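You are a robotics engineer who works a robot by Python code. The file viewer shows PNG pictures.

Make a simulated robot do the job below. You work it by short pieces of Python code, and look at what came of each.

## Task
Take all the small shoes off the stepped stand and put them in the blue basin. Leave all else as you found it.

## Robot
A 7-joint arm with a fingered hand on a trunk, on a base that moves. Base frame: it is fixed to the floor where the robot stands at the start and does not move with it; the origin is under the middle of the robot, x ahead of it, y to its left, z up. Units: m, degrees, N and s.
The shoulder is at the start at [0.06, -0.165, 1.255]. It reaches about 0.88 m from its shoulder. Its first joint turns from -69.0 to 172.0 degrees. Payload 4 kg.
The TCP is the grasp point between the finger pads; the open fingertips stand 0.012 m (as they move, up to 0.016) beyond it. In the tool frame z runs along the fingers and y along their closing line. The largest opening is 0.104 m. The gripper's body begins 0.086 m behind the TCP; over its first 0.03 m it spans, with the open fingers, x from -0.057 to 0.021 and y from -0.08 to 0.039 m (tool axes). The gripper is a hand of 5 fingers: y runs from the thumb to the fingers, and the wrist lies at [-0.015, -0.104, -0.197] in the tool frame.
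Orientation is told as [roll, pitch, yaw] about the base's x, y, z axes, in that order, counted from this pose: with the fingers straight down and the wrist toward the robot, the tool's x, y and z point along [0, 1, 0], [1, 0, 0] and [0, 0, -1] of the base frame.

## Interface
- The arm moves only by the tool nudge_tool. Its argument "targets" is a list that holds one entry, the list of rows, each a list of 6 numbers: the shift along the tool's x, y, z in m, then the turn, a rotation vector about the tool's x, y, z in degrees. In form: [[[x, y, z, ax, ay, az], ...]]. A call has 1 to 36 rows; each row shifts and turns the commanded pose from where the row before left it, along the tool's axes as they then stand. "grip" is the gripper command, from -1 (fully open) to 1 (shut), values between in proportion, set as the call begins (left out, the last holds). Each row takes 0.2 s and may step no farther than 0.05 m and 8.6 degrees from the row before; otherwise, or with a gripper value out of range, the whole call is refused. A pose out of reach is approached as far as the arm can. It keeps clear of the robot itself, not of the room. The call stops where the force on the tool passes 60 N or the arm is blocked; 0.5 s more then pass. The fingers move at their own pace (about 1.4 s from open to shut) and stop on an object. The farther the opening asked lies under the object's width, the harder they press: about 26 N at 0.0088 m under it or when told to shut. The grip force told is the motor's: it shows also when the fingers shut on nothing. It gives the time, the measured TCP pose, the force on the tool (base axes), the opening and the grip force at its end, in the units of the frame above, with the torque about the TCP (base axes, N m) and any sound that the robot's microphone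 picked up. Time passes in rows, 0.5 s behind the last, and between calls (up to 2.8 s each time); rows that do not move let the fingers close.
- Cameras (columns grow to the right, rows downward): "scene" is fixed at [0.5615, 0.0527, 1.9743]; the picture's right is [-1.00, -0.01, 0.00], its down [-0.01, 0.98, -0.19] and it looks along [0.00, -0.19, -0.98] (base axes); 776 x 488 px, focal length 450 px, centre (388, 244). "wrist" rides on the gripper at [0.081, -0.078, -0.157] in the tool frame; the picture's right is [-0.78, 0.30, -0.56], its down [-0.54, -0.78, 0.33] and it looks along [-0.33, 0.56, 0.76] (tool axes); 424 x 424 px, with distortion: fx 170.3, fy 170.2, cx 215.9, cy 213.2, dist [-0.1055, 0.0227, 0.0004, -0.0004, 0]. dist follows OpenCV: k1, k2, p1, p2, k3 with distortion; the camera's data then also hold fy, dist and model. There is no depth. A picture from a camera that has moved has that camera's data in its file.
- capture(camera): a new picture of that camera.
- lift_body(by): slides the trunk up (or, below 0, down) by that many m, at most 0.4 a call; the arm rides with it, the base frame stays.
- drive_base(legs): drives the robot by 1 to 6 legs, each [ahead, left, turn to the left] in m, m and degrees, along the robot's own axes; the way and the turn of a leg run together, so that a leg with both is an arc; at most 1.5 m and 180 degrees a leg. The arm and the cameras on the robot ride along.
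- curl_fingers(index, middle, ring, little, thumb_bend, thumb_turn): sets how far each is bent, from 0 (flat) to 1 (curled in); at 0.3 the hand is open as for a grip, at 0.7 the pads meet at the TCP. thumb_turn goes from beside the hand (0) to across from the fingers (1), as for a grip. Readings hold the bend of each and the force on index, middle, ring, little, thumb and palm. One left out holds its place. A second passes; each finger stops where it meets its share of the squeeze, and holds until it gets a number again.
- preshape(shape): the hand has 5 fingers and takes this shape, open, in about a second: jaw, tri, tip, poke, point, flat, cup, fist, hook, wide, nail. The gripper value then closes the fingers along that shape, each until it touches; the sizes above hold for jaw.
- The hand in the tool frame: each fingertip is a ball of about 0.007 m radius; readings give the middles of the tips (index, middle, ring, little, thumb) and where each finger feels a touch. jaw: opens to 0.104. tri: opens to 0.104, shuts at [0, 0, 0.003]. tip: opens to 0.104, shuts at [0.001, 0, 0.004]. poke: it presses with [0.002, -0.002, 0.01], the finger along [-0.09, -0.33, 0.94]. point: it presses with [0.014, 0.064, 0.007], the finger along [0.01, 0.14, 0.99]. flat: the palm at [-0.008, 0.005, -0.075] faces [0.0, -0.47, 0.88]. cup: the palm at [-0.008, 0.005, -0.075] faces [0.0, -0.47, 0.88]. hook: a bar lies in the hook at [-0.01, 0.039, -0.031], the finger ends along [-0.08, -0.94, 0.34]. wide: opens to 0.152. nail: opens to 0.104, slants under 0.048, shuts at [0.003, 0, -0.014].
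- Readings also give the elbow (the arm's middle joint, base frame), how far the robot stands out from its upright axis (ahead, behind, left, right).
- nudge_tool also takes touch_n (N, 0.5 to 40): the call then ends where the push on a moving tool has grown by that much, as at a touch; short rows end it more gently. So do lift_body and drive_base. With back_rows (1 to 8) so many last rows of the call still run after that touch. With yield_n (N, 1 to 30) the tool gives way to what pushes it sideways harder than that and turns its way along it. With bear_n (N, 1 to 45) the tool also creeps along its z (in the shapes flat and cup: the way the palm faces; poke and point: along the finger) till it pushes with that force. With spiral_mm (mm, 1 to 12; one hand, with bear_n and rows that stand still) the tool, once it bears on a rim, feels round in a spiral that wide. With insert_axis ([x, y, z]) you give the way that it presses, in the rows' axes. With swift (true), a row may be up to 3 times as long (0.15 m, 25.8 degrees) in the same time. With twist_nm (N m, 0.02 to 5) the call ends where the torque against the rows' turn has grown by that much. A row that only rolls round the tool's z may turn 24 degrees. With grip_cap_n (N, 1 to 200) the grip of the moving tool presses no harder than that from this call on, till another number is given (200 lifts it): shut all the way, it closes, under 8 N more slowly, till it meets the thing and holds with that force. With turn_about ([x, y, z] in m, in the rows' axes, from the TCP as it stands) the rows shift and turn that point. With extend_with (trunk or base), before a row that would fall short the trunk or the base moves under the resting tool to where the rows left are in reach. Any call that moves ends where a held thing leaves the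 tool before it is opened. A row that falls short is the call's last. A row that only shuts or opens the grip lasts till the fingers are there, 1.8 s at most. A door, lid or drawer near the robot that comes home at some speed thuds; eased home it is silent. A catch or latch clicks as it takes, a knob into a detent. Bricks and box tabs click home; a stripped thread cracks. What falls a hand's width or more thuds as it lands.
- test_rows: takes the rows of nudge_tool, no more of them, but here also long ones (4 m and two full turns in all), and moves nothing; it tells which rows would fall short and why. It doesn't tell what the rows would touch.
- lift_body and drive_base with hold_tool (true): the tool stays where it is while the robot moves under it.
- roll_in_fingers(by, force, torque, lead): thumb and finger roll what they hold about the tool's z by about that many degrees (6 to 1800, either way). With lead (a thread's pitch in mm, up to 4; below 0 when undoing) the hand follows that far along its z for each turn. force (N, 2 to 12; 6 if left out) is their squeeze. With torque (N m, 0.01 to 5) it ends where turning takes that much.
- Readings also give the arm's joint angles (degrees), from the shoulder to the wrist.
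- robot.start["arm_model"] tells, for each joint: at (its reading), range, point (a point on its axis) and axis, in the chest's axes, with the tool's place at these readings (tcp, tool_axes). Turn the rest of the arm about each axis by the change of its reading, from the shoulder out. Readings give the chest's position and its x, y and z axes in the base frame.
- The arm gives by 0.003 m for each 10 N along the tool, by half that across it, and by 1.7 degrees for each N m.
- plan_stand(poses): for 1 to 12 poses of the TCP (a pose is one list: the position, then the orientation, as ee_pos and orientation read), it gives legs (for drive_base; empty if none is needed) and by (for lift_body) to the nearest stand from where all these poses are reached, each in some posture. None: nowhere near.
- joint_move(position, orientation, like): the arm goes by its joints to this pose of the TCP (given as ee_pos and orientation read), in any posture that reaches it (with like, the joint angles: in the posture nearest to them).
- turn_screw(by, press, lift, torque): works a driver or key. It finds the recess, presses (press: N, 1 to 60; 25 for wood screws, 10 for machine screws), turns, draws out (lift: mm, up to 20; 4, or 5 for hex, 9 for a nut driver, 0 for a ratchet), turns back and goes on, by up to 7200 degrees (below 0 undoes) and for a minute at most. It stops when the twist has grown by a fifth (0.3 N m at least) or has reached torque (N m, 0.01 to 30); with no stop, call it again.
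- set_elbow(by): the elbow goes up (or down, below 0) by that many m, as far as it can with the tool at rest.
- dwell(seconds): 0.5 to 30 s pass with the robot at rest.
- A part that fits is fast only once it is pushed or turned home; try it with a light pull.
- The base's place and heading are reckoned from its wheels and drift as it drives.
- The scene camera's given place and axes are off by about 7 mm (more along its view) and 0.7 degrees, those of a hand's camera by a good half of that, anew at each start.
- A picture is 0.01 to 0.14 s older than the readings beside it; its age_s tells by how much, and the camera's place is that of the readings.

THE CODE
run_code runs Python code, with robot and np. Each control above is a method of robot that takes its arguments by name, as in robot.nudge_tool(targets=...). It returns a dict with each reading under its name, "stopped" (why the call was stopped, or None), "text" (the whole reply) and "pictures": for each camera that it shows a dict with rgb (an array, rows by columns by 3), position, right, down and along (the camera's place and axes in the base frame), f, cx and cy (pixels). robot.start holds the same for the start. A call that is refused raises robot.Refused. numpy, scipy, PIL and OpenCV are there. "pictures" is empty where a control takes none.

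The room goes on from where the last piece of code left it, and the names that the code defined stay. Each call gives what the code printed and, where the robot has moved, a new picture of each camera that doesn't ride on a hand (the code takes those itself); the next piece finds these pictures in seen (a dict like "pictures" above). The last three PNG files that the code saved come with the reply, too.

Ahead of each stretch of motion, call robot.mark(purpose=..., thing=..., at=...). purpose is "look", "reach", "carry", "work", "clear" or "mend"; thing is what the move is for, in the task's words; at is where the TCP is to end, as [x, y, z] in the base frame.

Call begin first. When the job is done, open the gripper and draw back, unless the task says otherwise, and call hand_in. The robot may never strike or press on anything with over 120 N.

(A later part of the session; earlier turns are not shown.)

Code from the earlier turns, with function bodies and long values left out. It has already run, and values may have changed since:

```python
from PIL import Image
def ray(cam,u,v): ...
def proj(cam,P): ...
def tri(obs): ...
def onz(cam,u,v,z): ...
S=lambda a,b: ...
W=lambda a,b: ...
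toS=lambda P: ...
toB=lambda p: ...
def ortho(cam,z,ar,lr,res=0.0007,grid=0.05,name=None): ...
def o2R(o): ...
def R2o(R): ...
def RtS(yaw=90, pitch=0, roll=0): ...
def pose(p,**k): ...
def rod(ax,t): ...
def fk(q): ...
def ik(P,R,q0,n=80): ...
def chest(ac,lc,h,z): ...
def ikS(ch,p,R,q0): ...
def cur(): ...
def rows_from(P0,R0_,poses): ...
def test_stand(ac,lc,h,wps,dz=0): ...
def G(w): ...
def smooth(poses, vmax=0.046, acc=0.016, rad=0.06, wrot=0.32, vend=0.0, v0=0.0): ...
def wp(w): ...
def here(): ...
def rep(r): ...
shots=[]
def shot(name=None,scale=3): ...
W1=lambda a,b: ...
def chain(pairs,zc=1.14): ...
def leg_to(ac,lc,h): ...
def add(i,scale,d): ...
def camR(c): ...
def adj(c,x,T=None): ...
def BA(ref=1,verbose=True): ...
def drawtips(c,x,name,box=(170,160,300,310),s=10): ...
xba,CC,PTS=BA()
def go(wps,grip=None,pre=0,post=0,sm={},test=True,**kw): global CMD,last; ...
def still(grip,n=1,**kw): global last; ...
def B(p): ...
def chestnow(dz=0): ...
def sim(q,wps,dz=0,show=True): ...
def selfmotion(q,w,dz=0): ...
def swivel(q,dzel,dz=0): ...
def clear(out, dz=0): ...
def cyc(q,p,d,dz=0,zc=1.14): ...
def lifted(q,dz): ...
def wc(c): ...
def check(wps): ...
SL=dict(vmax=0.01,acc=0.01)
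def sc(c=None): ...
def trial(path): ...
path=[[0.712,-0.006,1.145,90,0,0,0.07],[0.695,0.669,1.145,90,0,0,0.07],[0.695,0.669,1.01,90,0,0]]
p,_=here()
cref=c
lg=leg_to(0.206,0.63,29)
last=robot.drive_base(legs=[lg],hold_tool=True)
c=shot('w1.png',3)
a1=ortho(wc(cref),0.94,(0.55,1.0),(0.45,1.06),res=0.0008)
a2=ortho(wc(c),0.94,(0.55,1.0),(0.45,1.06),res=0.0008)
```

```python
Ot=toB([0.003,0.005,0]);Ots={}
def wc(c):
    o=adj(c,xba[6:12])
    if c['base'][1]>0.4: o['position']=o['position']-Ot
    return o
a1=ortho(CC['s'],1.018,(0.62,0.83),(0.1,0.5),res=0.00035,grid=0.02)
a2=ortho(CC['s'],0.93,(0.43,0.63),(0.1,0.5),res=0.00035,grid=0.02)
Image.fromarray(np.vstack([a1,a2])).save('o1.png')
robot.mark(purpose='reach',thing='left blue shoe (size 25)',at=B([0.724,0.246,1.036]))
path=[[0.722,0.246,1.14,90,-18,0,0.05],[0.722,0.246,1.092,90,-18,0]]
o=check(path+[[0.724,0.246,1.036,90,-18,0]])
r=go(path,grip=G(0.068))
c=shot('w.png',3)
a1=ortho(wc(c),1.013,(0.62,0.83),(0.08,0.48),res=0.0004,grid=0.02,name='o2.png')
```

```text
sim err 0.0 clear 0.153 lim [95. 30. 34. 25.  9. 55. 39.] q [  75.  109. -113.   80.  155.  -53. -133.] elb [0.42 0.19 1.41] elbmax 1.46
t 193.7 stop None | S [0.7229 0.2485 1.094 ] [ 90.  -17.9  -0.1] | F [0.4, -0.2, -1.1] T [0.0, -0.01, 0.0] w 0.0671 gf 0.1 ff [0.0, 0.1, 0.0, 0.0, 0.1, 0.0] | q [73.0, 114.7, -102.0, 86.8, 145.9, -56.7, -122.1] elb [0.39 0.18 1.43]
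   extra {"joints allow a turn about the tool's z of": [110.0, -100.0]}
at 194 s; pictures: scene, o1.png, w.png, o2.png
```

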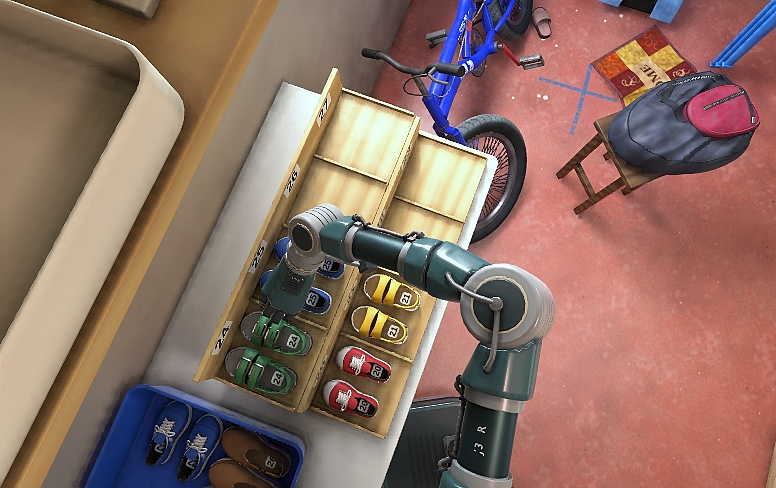

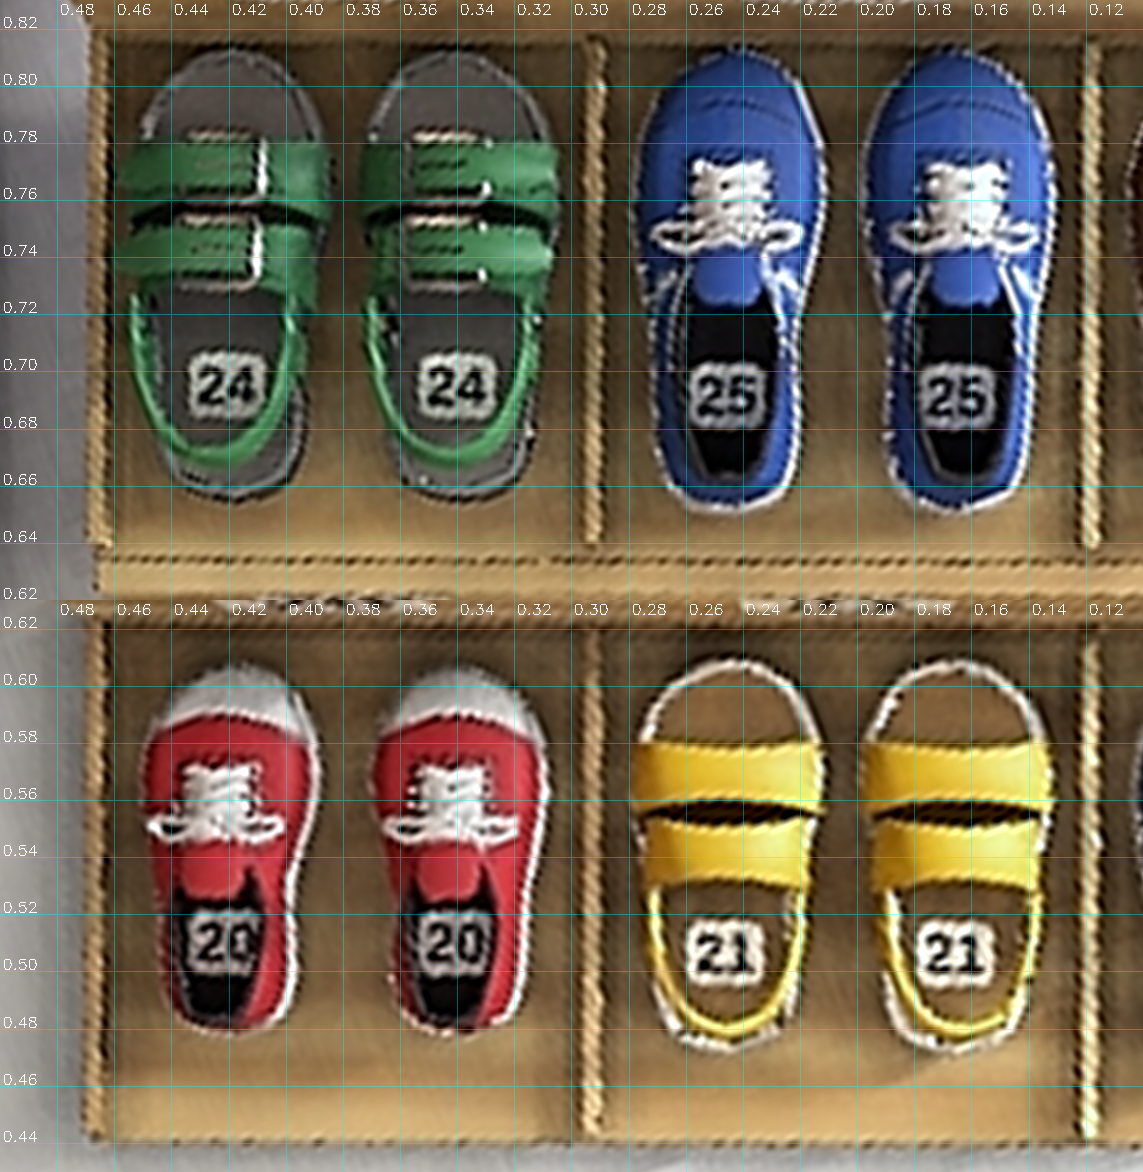

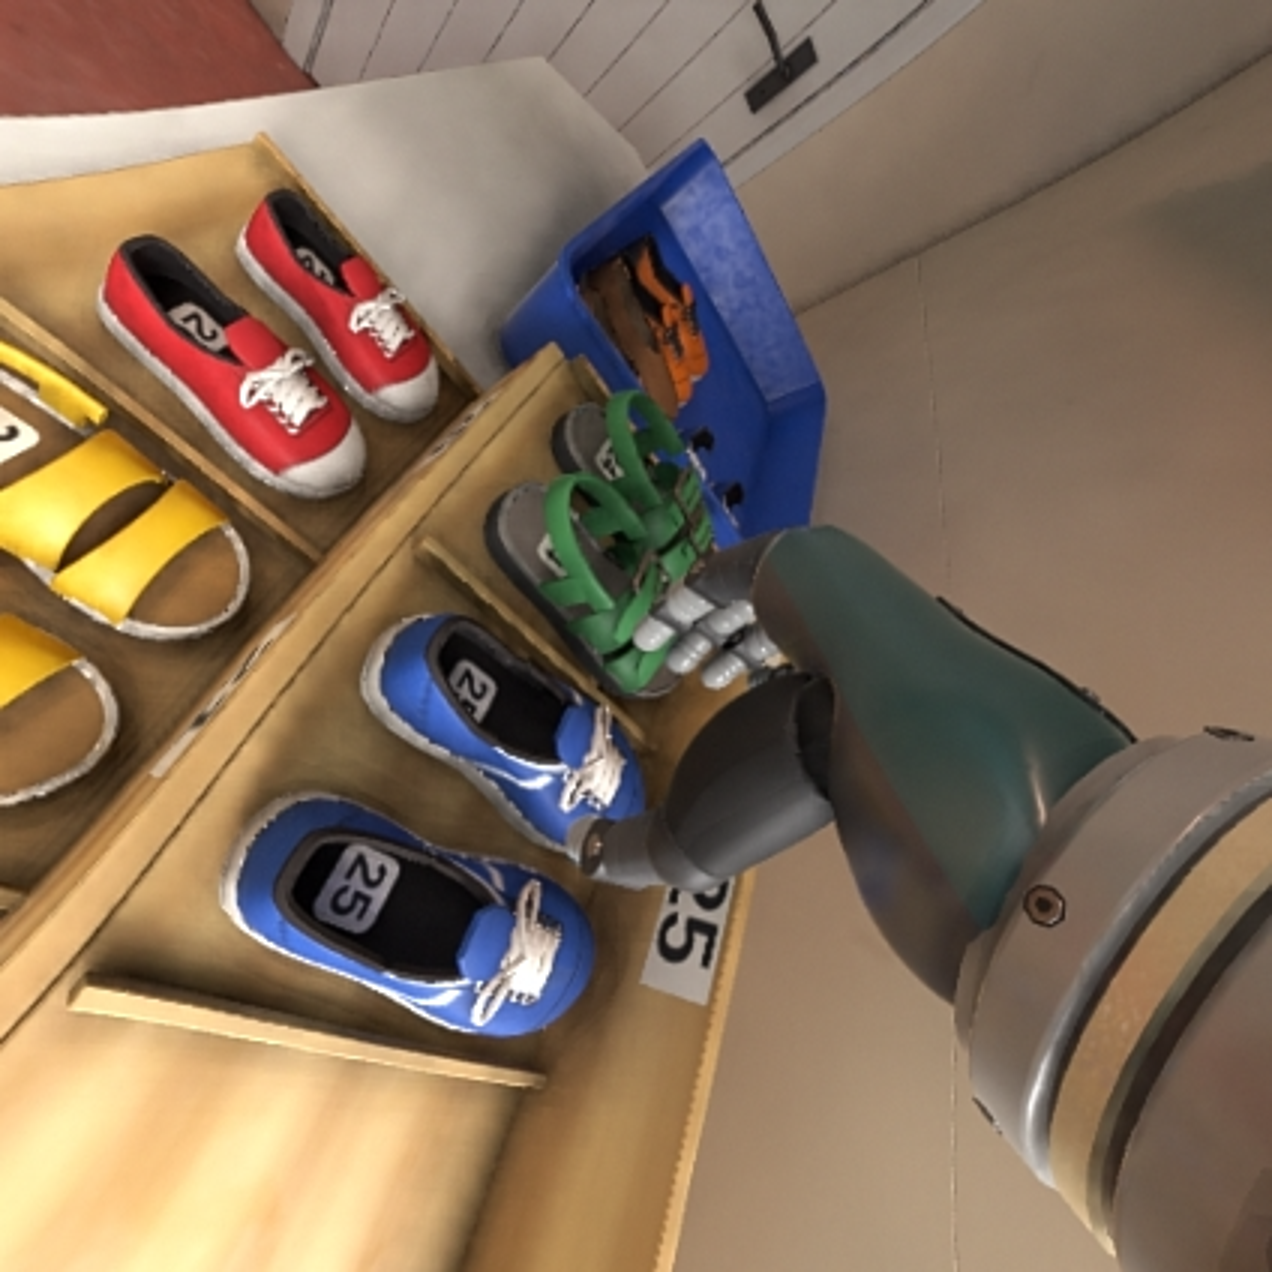

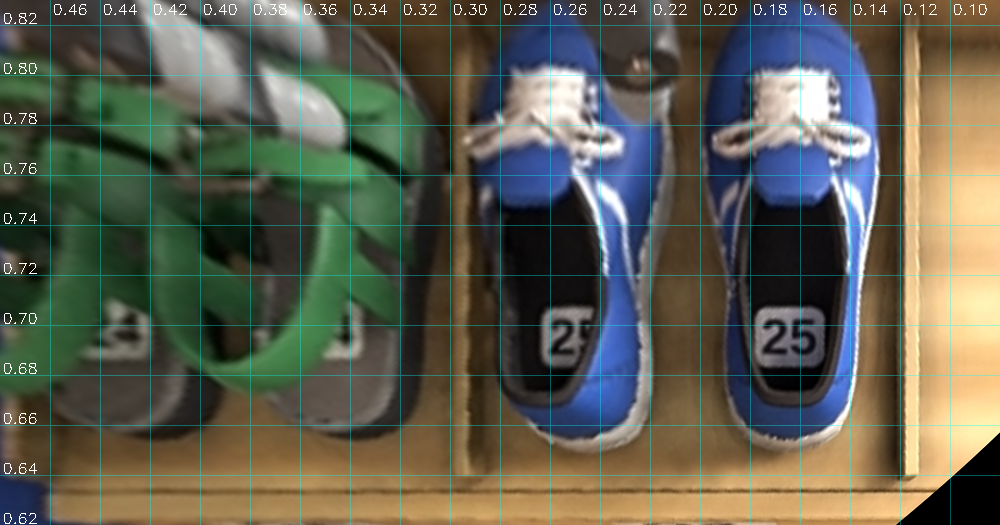

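```python
r=go([[0.723,0.243,1.035,90,-18,0]],touch_n=5,sm=SL)
assert not r['stopped']
r=still(1,n=3,grip_cap_n=18)
assert r['finger forces'][4]>8 and r['grip_width']>0.034
print(r['fingertips'])
c=shot('w0.png',2)
robot.mark(purpose='carry',thing='left blue shoe (size 25) to the blue basin',at=B([0.866,0.752,0.935]))
path=[[0.71,0.244,1.15,90,-18,0,0.06],[0.73,0.52,1.15,90,-18,0,0.1],[0.864,0.756,1.14,90,-18,0,0.07],[0.864,0.756,1.0,90,-18,0]]
o=check(path+[[0.866,0.752,0.935,90,-18,0]])
r=go(path)
c=shot('w.png',2)
a1=ortho(wc(c),0.915,(0.72,1.0),(0.58,1.05),res=0.0005,grid=0.02,name='o2.png')
```

```text
t 196.4 stop None | S [0.7234 0.2426 1.0355] [ 90.  -17.9  -0.1] | F [-0.2, -0.6, -0.9] T [-0.01, -0.02, 0.01] w 0.0671 gf 0.0 ff [0.1, 0.0, 0.1, 0.0, 0.0, 0.0] | q [78.0, 110.1, -114.3, 81.5, 150.9, -53.0, -130.2] elb [0.41 0.18 1.41]
   extra {"joints allow a turn about the tool's z of": [110.0, -100.0]}
t 198.5 stop None | S [0.7212 0.2434 1.0355] [ 90.  -17.9  -0. ] | F [-0.5, -0.1, 1.5] T [0.01, -0.02, 0.04] w 0.045 gf 12.3 ff [6.2, 1.1, 1.3, 0.0, 8.6, 0.0] | q [78.1, 110.2, -114.3, 81.6, 151.0, -53.1, -130.3] elb [0.41 0.19 1.41]
   extra {'mean force': [-0.25, 0.16, 0.34], 'touch': [[0.006, 0.025, 0.0048], [-0.0112, 0.0272, 0.0046], [-0.0254, 0.0262, 0.0045], None, [-0.0013, -0.0241, 0.0029]], "joints allow a turn about the tool's z of": [110.0, -100.0]}
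[[0.0063, 0.0284, 0.0037], [-0.0113, 0.0323, 0.0035], [-0.0276, 0.0287, -0.0003], [-0.043, 0.043, -0.0137], [0.0004, -0.0294, 0.0031]]
  sim err 0.0 clear 0.128 lim [93. 27. 36. 26. 15. 55. 44.] q [ 48.  43. -66.  69.  82. -35. -55.] elb [0.62 0.42 1.23] elbmax 1.45
t 202.8 stop None | S [0.8648 0.7582 0.9994] [ 90.  -17.8  -0.1] | F [-0.2, -0.8, -1.0] T [-0.03, 0.03, 0.0] w 0.042 gf 17.7 ff [11.5, 3.3, 1.3, 0.1, 16.0, 0.1] | q [56.1, 48.0, -71.3, 77.9, 80.2, -38.8, -44.4] elb [0.64 0.41 1.26]
   extra {'touch': [[0.0068, 0.0256, 0.0047], [-0.0116, 0.027, 0.0051], [-0.0236, 0.0238, 0.0062], None, [0.0, -0.0222, 0.0026]], "joints allow a turn about the tool's z of": [230.0, -130.0]}
at 203 s; pictures: scene, w0.png, w.png, o2.png
```

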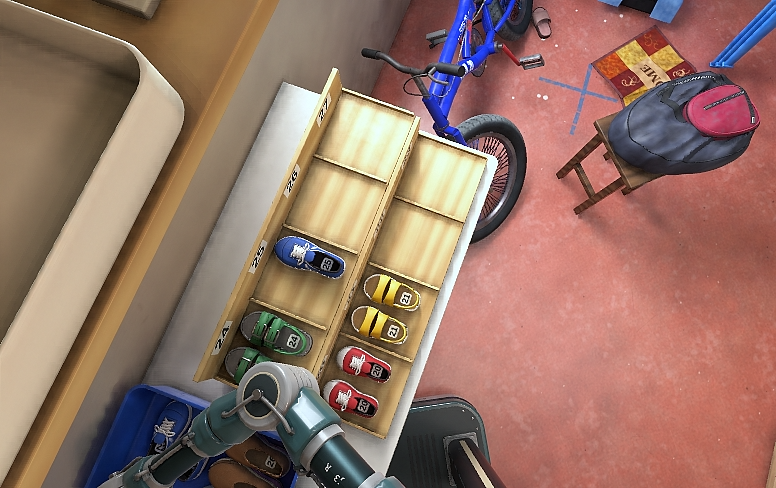

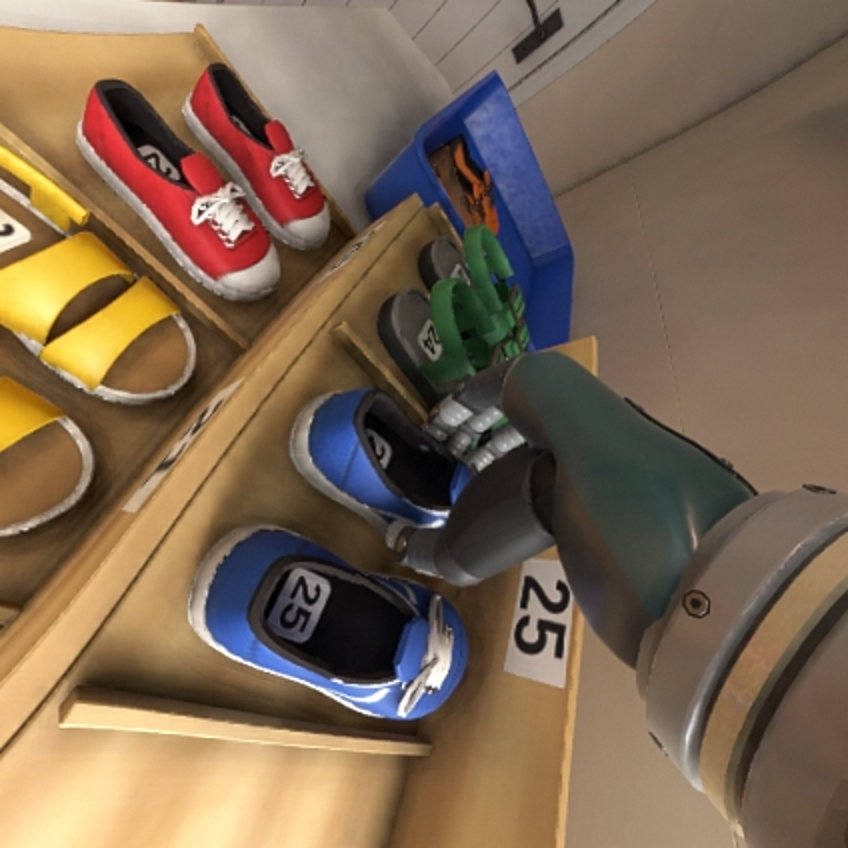

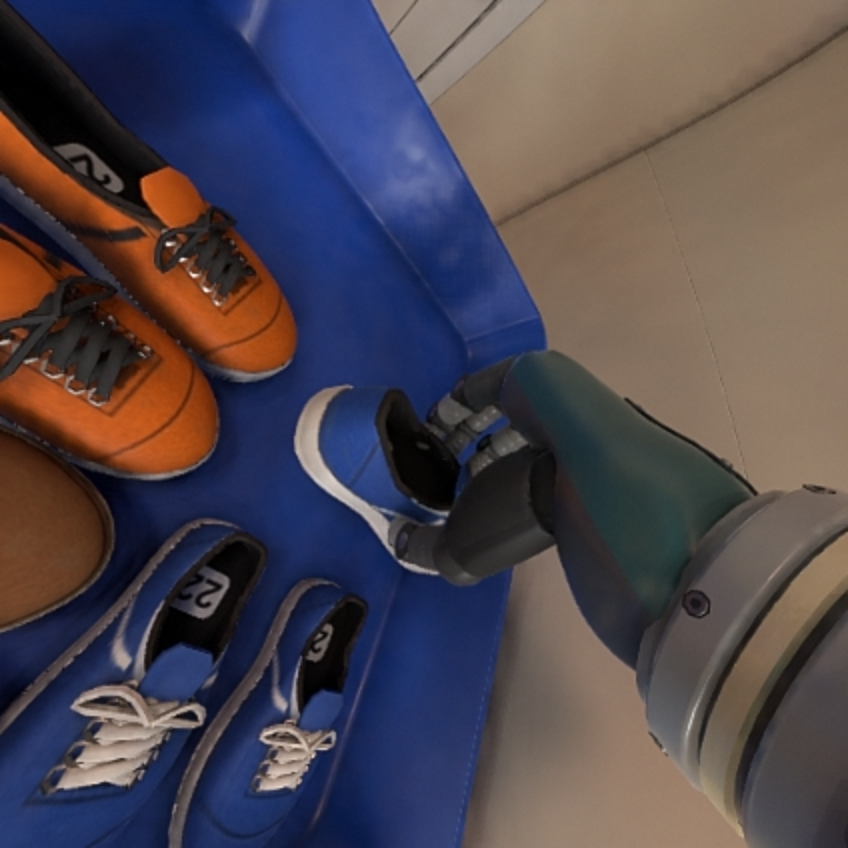

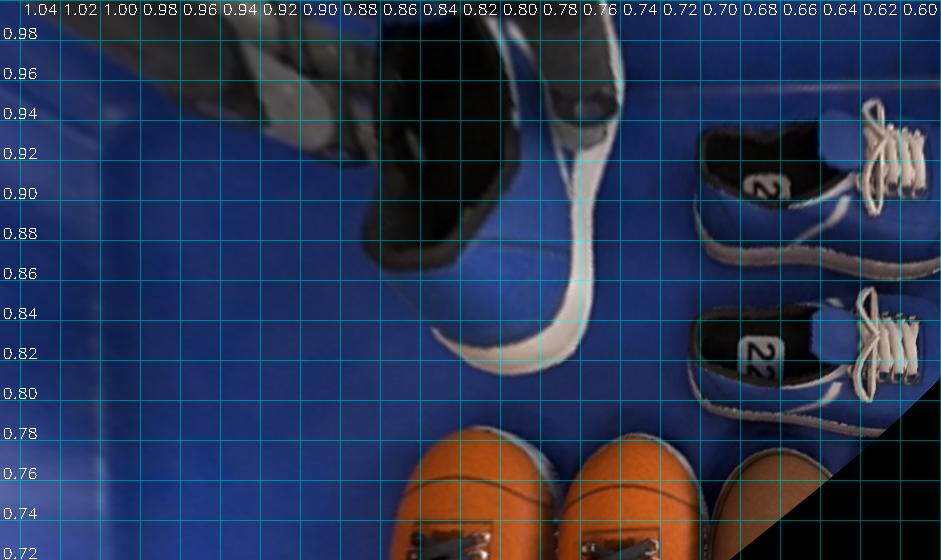

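```python
r=go([[0.864,0.746,0.928,90,-18,0]],touch_n=4,sm=SL)
c=shot('w0.png',2)
p,_=here()
assert p[2]<0.947
robot.mark(purpose='clear',thing='left blue shoe (size 25)',at=B([p[0],p[1],1.02]))
r=still(G(0.06))
robot.mark(purpose='reach',thing='right blue shoe (size 25)',at=B([0.725,0.164,1.035]))
path=[[p[0]-0.003,p[1]+0.002,1.135,90,-18,0,0.07],[0.73,0.52,1.14,90,-18,0,0.1],[0.724,0.164,1.135,90,-18,0,0.04],[0.724,0.164,1.088,90,-18,0]]
o=check(path+[[0.724,0.164,1.035,90,-18,0]])
r=go(path)
c=shot('w.png',2)
a1=ortho(wc(c),1.013,(0.62,0.83),(0.08,0.48),res=0.0005,grid=0.02,name='o2.png')
```

```text
t 206.1 stop stopped in row 8: the force on the tool changed by as much as was asked; the commanded pose now lies on the row's line, as far along as the tool got | S [0.8634 0.7493 0.9447] [ 90.  -17.9  -0. ] | F [0.4, 0.3, -0.8] T [0.0, -0.02, 0.0] w 0.0418 gf 17.9 ff [10.2, 4.1, 2.6, 0.0, 16.5, 0.1] | q [51.5, 45.5, -72.0, 71.6, 83.4, -33.1, -51.6] elb [0.63 0.42 1.24]
   extra {'touch': [[0.0048, 0.025, 0.0049], [-0.0124, 0.0259, 0.0052], [-0.0252, 0.0238, 0.0048], None, [-0.0009, -0.0232, 0.0041]], "joints allow a turn about the tool's z of": [10.0, -90.0], 'stopped in row 8': "the force on the tool changed by as much as was asked; the commanded pose now lies on the row's line, as far along as the tool got"}
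t 208.2 stop None | S [0.8648 0.7484 0.944 ] [ 90.  -17.9  -0.1] | F [0.0, -0.3, -0.4] T [-0.03, 0.01, -0.02] w 0.0604 gf 0.1 ff [0.0, 0.0, 0.0, 0.1, 0.1, 0.1] | q [51.4, 45.7, -72.0, 71.8, 83.3, -33.2, -51.5] elb [0.63 0.42 1.24]
   extra {'mean force': [-0.09, -0.17, 0.03], "joints allow a turn about the tool's z of": [10.0, -90.0]}
  sim err 0.0 clear 0.148 lim [91. 30. 25. 26.  1. 43. 28.] q [  79.  105. -122.   60.  163.  -66. -144.] elb [0.44 0.19 1.4 ] elbmax 1.46
t 213.4 stop None | S [0.7232 0.1622 1.0892] [ 90.  -17.9  -0.1] | F [-0.3, 0.0, 0.1] T [0.0, -0.01, 0.02] w 0.0604 gf 0.1 ff [0.0, 0.0, 0.1, 0.0, 0.0, 0.0] | q [84.0, 111.8, -109.9, 66.6, 145.9, -71.0, -130.9] elb [0.4  0.19 1.4 ]
   extra {"joints allow a turn about the tool's z of": [120.0, -70.0]}
at 213 s; pictures: scene, w0.png, w.png, o2.png
```

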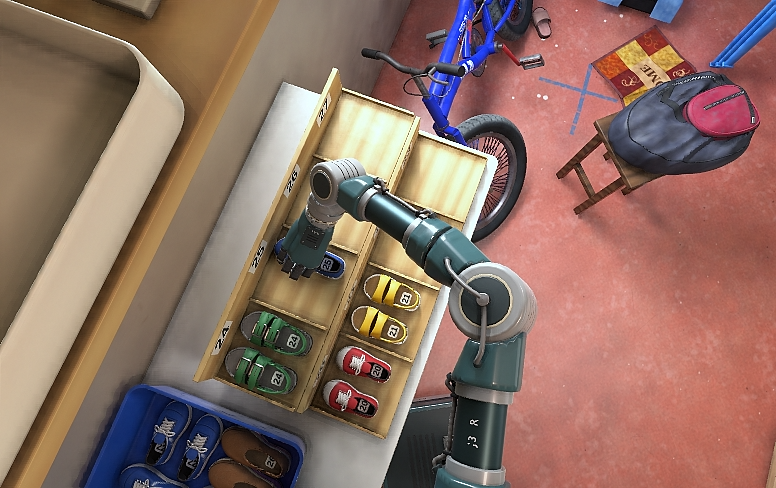

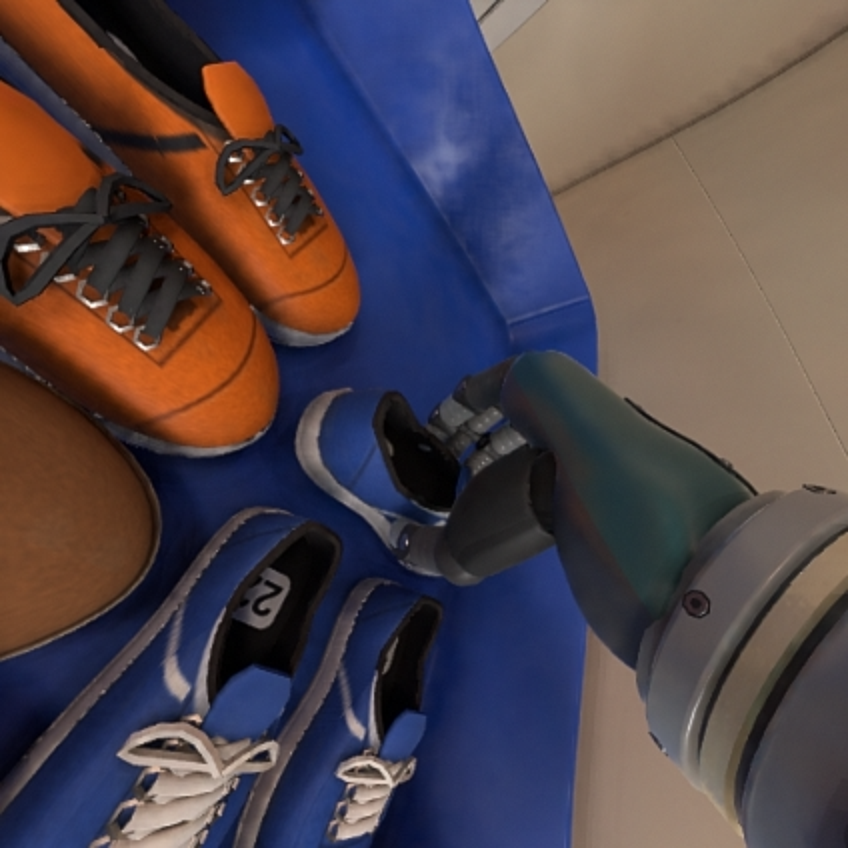

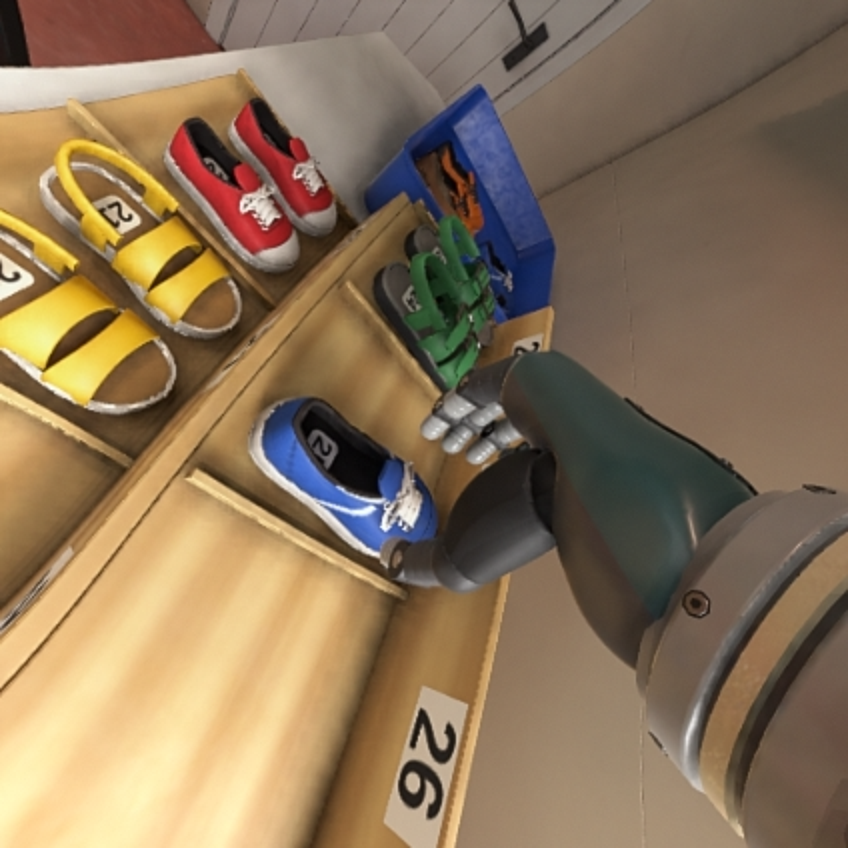

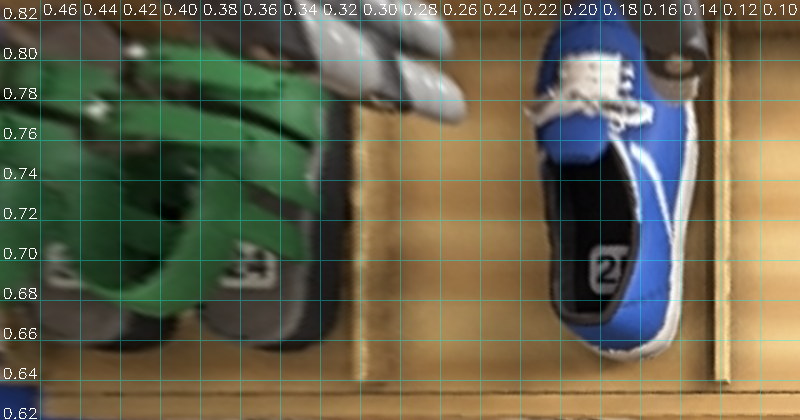

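```python
r=go([[0.727,0.166,1.035,90,-18,0]],grip=G(0.069),touch_n=5,sm=SL)
assert not r['stopped']
r=still(1,n=3,grip_cap_n=18)
assert r['finger forces'][4]>6 and r['grip_width']>0.034
robot.mark(purpose='carry',thing='right blue shoe (size 25) to the blue basin',at=B([0.868,0.82,0.937]))
path=[[0.713,0.166,1.15,90,-18,0,0.06],[0.73,0.52,1.15,90,-18,0,0.1],[0.866,0.828,1.14,90,-18,0,0.07],[0.866,0.828,1.0,90,-18,0]]
o=check(path+[[0.866,0.82,0.935,90,-18,0]])
r=go(path)
c=shot('w.png',2)
a1=ortho(wc(c),0.915,(0.72,1.0),(0.58,1.05),res=0.0005,grid=0.02,name='o2.png')
```

```text
t 216.6 stop None | S [0.7276 0.165  1.034 ] [ 90.  -17.9  -0.1] | F [-0.1, 0.7, 0.5] T [-0.01, -0.03, 0.03] w 0.0687 gf 0.1 ff [0.1, 0.1, 0.0, 0.0, 0.0, 0.0] | q [94.3, 108.1, -126.1, 61.9, 149.6, -67.4, -136.7] elb [0.42 0.19 1.38]
   extra {"joints allow a turn about the tool's z of": [120.0, -70.0]}
t 218.5 stop None | S [0.7275 0.1647 1.0344] [ 90.1 -18.   -0.1] | F [-0.3, 0.0, 1.7] T [-0.03, -0.01, -0.01] w 0.0445 gf 18.0 ff [9.8, 3.6, 1.6, 0.0, 15.6, 0.0] | q [94.3, 108.1, -126.0, 61.9, 149.5, -67.3, -136.7] elb [0.42 0.19 1.38]
   extra {'mean force': [-0.02, -0.16, 0.37], 'touch': [[0.0061, 0.0252, 0.0058], [-0.0109, 0.0276, 0.004], [-0.0263, 0.0265, 0.0032], None, [-0.0001, -0.025, 0.0038]], "joints allow a turn about the tool's z of": [120.0, -70.0]}
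  sim err 0.0 clear 0.165 lim [78. 28. 26. 25. 17. 41. 38.] q [ 58.  35. -81.  61.  85. -30. -49.] elb [0.64 0.48 1.25] elbmax 1.43
t 224.1 stop None | S [0.8664 0.8265 0.9986] [ 90.1 -17.9  -0.2] | F [0.0, 0.3, -0.9] T [-0.01, -0.03, 0.0] w 0.0439 gf 18.5 ff [11.1, 3.6, 1.3, 0.0, 15.6, 0.1] | q [66.0, 39.3, -84.9, 70.7, 82.3, -34.2, -38.5] elb [0.66 0.47 1.28]
   extra {'touch': [[0.0039, 0.0252, 0.0046], [-0.011, 0.0268, 0.0041], [-0.0245, 0.0265, 0.003], None, [0.0003, -0.0246, 0.0043]], "joints allow a turn about the tool's z of": [0.0, -70.0]}
at 224 s; pictures: scene, w.png, o2.png
```

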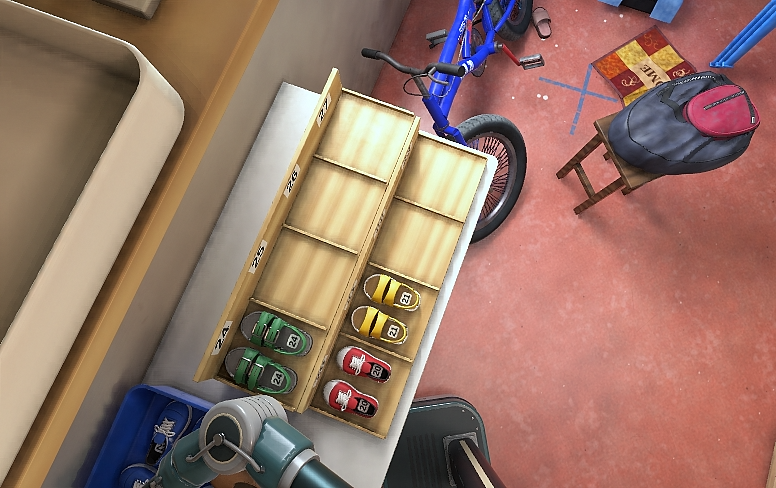

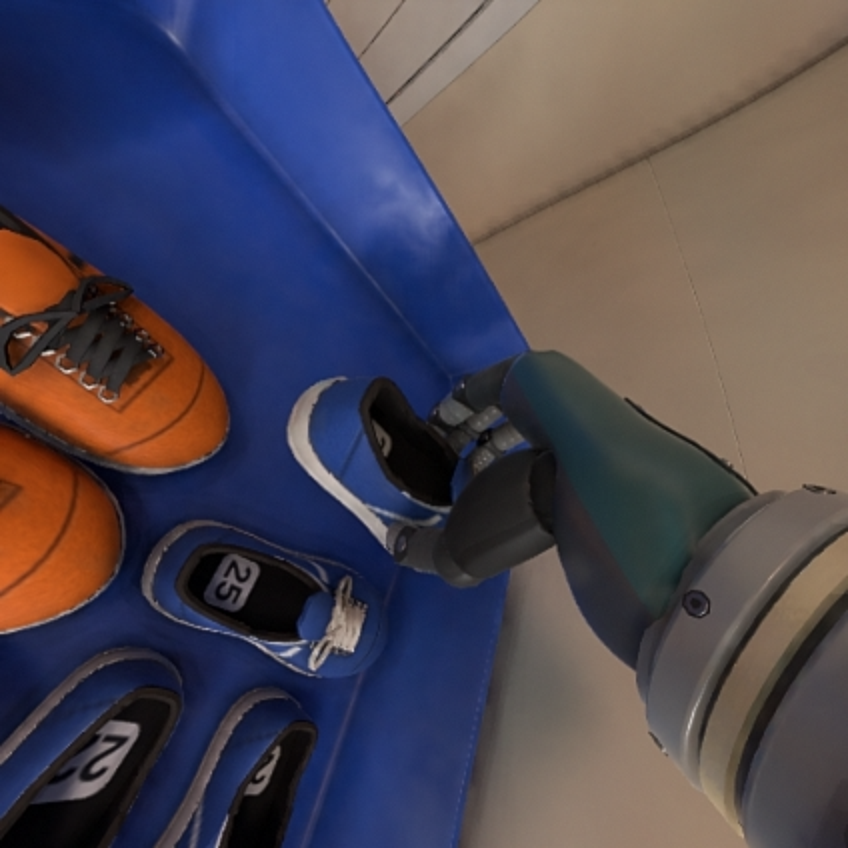

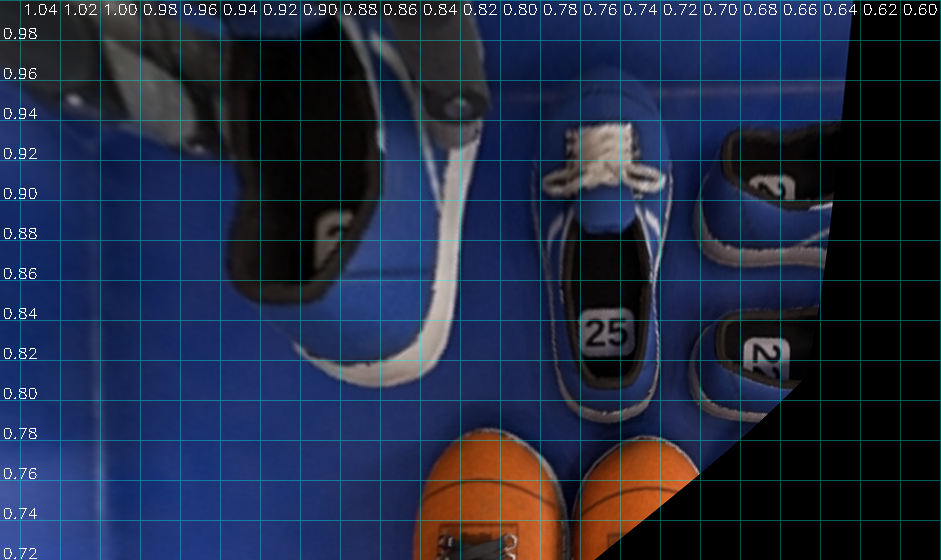

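```python
r=go([[0.867,0.82,0.928,90,-18,0]],touch_n=4,sm=SL)
c=shot('w0.png',2)
p,_=here()
assert p[2]<0.947
robot.mark(purpose='clear',thing='right blue shoe (size 25)',at=B([p[0],p[1],1.02]))
r=still(G(0.06))
robot.mark(purpose='reach',thing='left red shoe (size 20)',at=B([0.539,0.42,0.945]))
path=[[p[0]-0.003,p[1]+0.002,1.11,90,-18,0,0.07],[0.539,0.42,1.11,90,-18,0,0.06],[0.539,0.42,0.995,90,-18,0]]
o=check(path+[[0.539,0.42,0.945,90,-18,0]]);trial(path+[[0.539,0.42,0.945,90,-18,0]])
```

```text
t 227.6 stop stopped in row 8: the force on the tool changed by as much as was asked; the commanded pose now lies on the row's line, as far along as the tool got | S [0.8663 0.821  0.9341] [ 90.1 -18.   -0.2] | F [0.0, 0.7, 0.3] T [-0.05, -0.02, 0.03] w 0.0434 gf 18.1 ff [10.8, 3.4, 3.3, 0.1, 15.8, 0.0] | q [59.8, 35.3, -84.1, 61.8, 86.5, -28.9, -47.9] elb [0.65 0.48 1.25]
   extra {'touch': [[0.0039, 0.0251, 0.0054], [-0.0095, 0.0263, 0.0043], [-0.0263, 0.0267, 0.0037], None, [-0.0002, -0.0248, 0.0038]], "joints allow a turn about the tool's z of": [0.0, -50.0], 'stopped in row 8': "the force on the tool changed by as much as was asked; the commanded pose now lies on the row's line, as far along as the tool got"}
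t 229.1 stop None | S [0.8665 0.8198 0.9328] [ 90.1 -17.8  -0.1] | F [1.0, 1.3, 0.3] T [-0.01, 0.02, -0.01] w 0.0601 gf 0.0 ff [0.1, 0.0, 0.0, 0.1, 0.6, 0.0] | q [59.7, 35.4, -84.0, 61.9, 86.6, -28.9, -47.8] elb [0.64 0.48 1.25]
   extra {'mean force': [0.06, 0.62, 0.1], 'touch': [None, None, None, None, [-0.0006, -0.048, -0.0059]], "joints allow a turn about the tool's z of": [0.0, -50.0]}
  sim err 0.0 clear 0.158 lim [82. 11.  0.  4. 33. 72. 48.] q [  87.  119. -147.  121.  131.  -12. -124.] elb [0.35 0.18 1.39] elbmax 1.47
   every row is in reach
at 229 s; pictures: scene, w0.png
```

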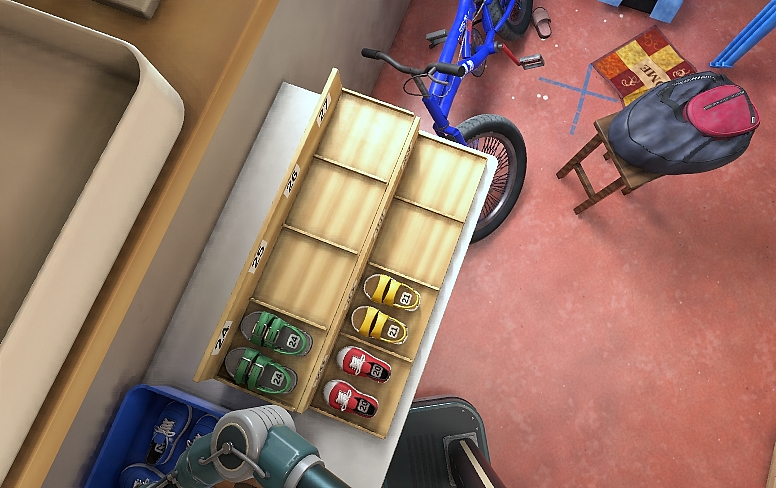

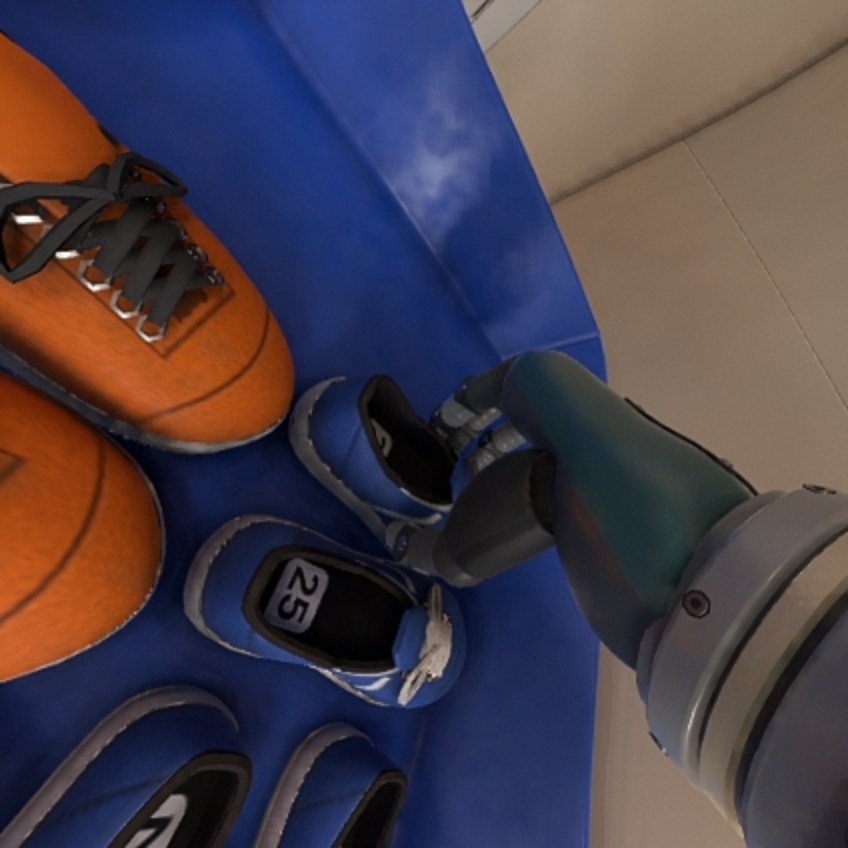

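```python
r=go(path)
c=shot('w.png',3)
a1=ortho(wc(c),0.927,(0.43,0.63),(0.2,0.5),res=0.0004,grid=0.02,name='o2.png')
```

```text
t 234.0 stop None | S [0.5401 0.4205 0.9931] [ 90.1 -18.    0.1] | F [0.7, 0.8, 0.5] T [0.02, -0.04, 0.0] w 0.0608 gf 0.0 ff [0.0, 0.0, 0.1, 0.0, 0.0, 0.0] | q [81.8, 125.3, -135.3, 128.1, 113.3, -18.3, -103.7] elb [0.32 0.18 1.41]
   extra {"joints allow a turn about the tool's z of": [30.0, -220.0]}
at 234 s; pictures: scene, w.png, o2.png
```

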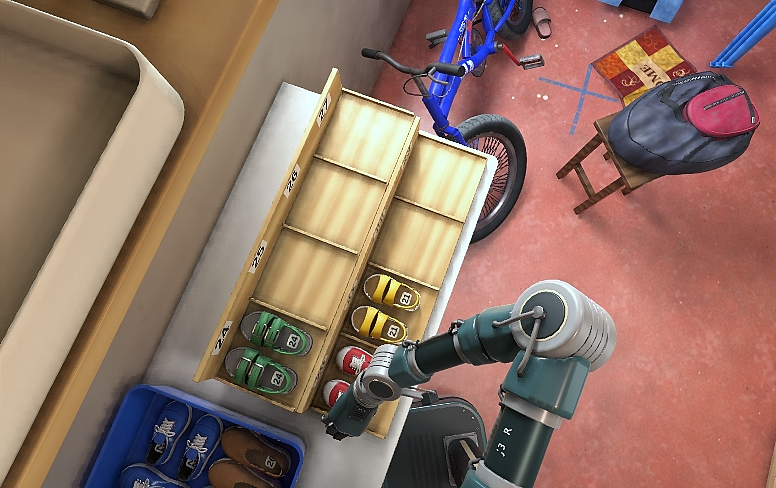

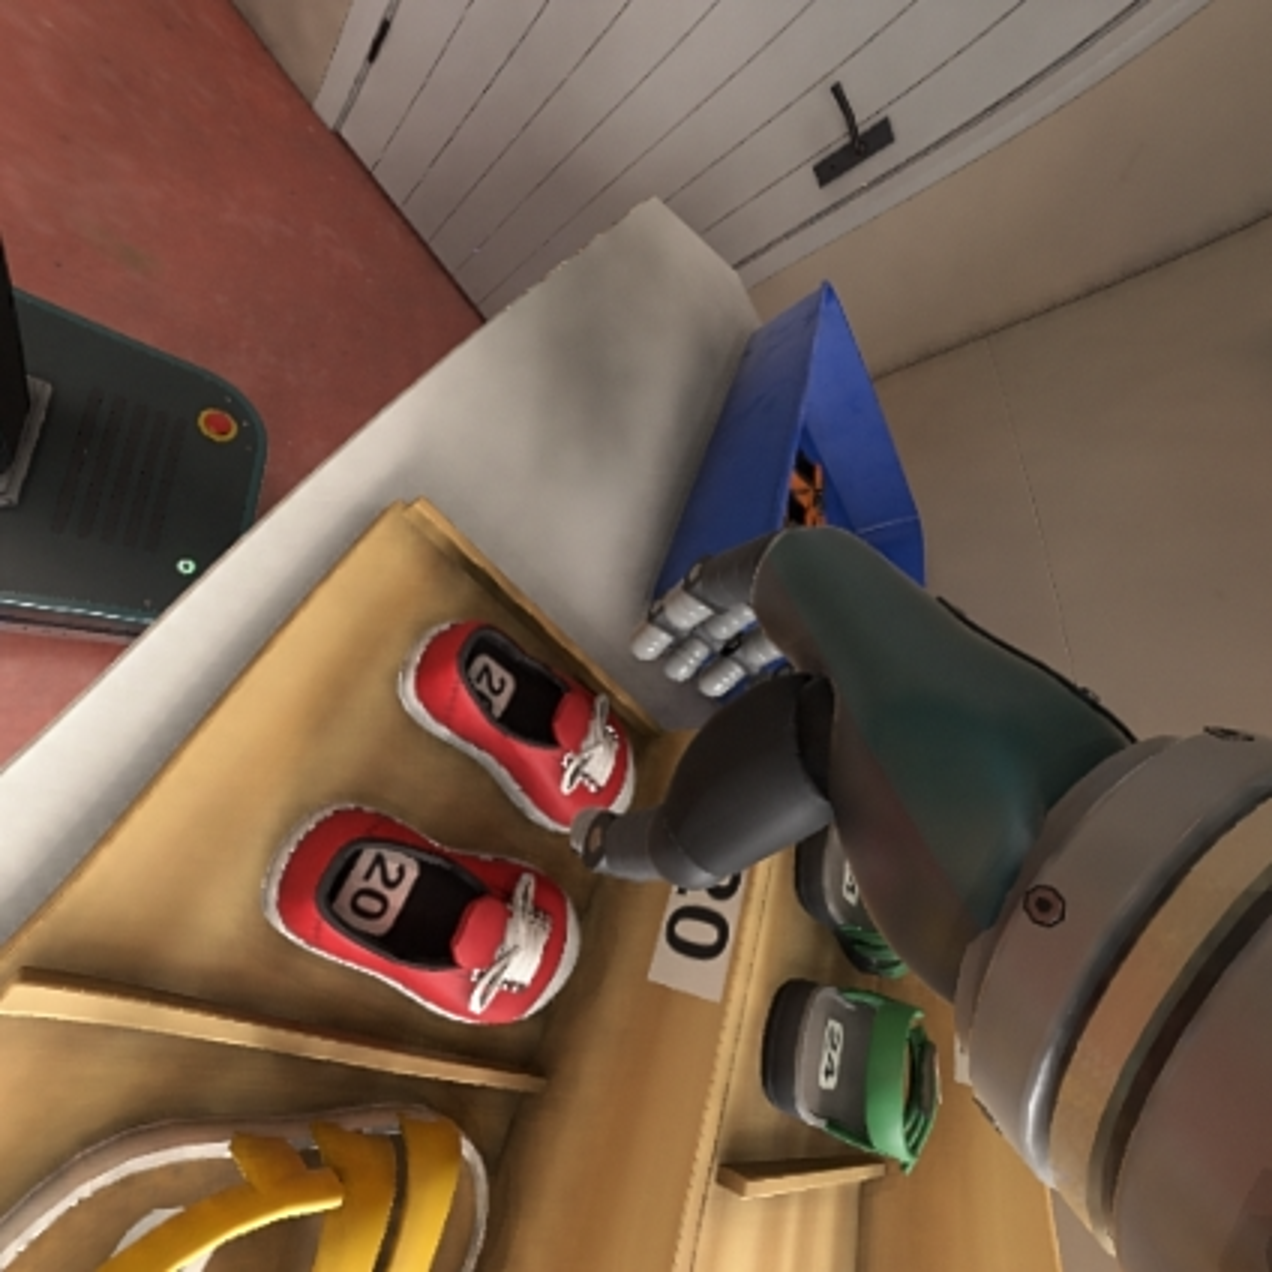

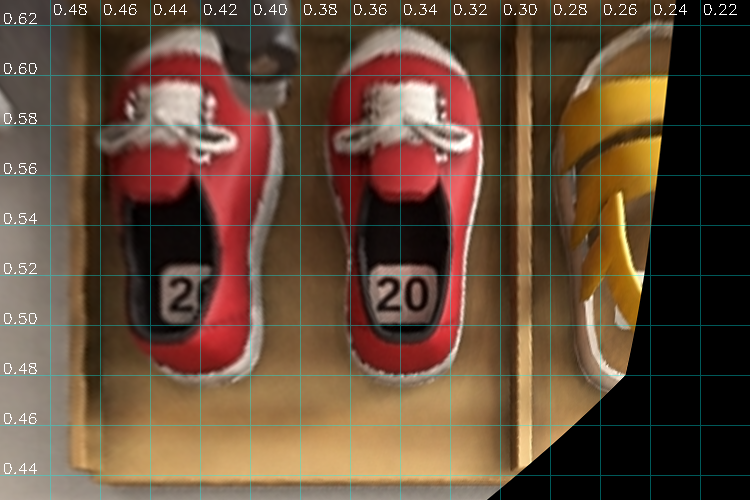

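```python
r=go([[0.539,0.418,0.944,90,-18,0]],grip=G(0.063),touch_n=5,sm=SL)
assert not r['stopped']
r=still(1,n=3,grip_cap_n=16)
assert r['finger forces'][4]>6 and r['grip_width']>0.032
c=shot('w0.png',2)
robot.mark(purpose='carry',thing='left red shoe (size 20) to the blue basin',at=B([0.88,0.886,0.934]))
path=[[0.532,0.42,1.10,90,-18,0,0.05],[0.60,0.56,1.115,90,-18,0,0.08],[0.878,0.89,1.11,90,-18,0,0.07],[0.878,0.89,0.99,90,-18,0]]
o=check(path+[[0.88,0.886,0.933,90,-18,0]])
r=go(path)
c=shot('w.png',2)
a1=ortho(wc(c),0.913,(0.72,1.0),(0.68,1.08),res=0.0005,grid=0.02,name='o2.png')
```

```text
t 237.2 stop None | S [0.5392 0.4172 0.9427] [ 90.1 -17.9   0.3] | F [-0.1, -0.8, 0.0] T [-0.01, 0.0, -0.01] w 0.0633 gf 0.0 ff [0.1, 0.1, 0.1, 0.1, 0.1, 0.0] | q [84.7, 115.8, -147.8, 120.5, 147.0, -9.2, -138.2] elb [0.37 0.18 1.39]
   extra {"joints allow a turn about the tool's z of": [0.0, -220.0]}
t 239.1 stop None | S [0.5393 0.417  0.9429] [ 90.1 -18.    0.3] | F [0.2, 0.2, 1.2] T [0.02, -0.05, -0.03] w 0.0417 gf 16.0 ff [9.5, 1.9, 1.8, 0.1, 13.7, 0.0] | q [84.7, 115.9, -147.7, 120.5, 146.9, -9.2, -138.2] elb [0.37 0.18 1.39]
   extra {'mean force': [-0.03, -0.13, 0.14], 'touch': [[0.0063, 0.0231, 0.0047], [-0.0112, 0.0261, 0.0048], [-0.0261, 0.0236, 0.0043], None, [-0.0001, -0.0221, 0.0029]], "joints allow a turn about the tool's z of": [0.0, -220.0]}
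  sim err 0.185 clear 0.166 lim [  0.   0.   5.   0.   0. 100.  35.] q [-66. 147.  25.  94. 109.   1. -23.] elb [0.66 0.49 1.5 ] elbmax 1.56
Traceback (most recent call last):
  File "code59", line 10, in <module>
    r=go(path)
  File "code17", line 11, in go
    if not t.startswith('every row'): raise RuntimeError(t)
                                      ^^^^^^^^^^^^^^^^^^^^^
RuntimeError: would fall short: row 14, 16, 17, 18, 19, 20 (row 14: joint 2, 5 at its end (1 is at the shoulder); short by 0.012 m and 1.0 degrees; another posture of the arm reaches the last pose; with extend_with the robot looks for a place from which the rows are in reach)
fingertips at the last pose, as now bent (base frame): [[1.143, 0.559, 0.984], [1.159, 0.556, 0.991], [1.172, 0.547, 0.999], [1.182, 0.542, 1.015], [1.128, 0.506, 0.987]]
at 239 s; pictures: scene, w0.png
```

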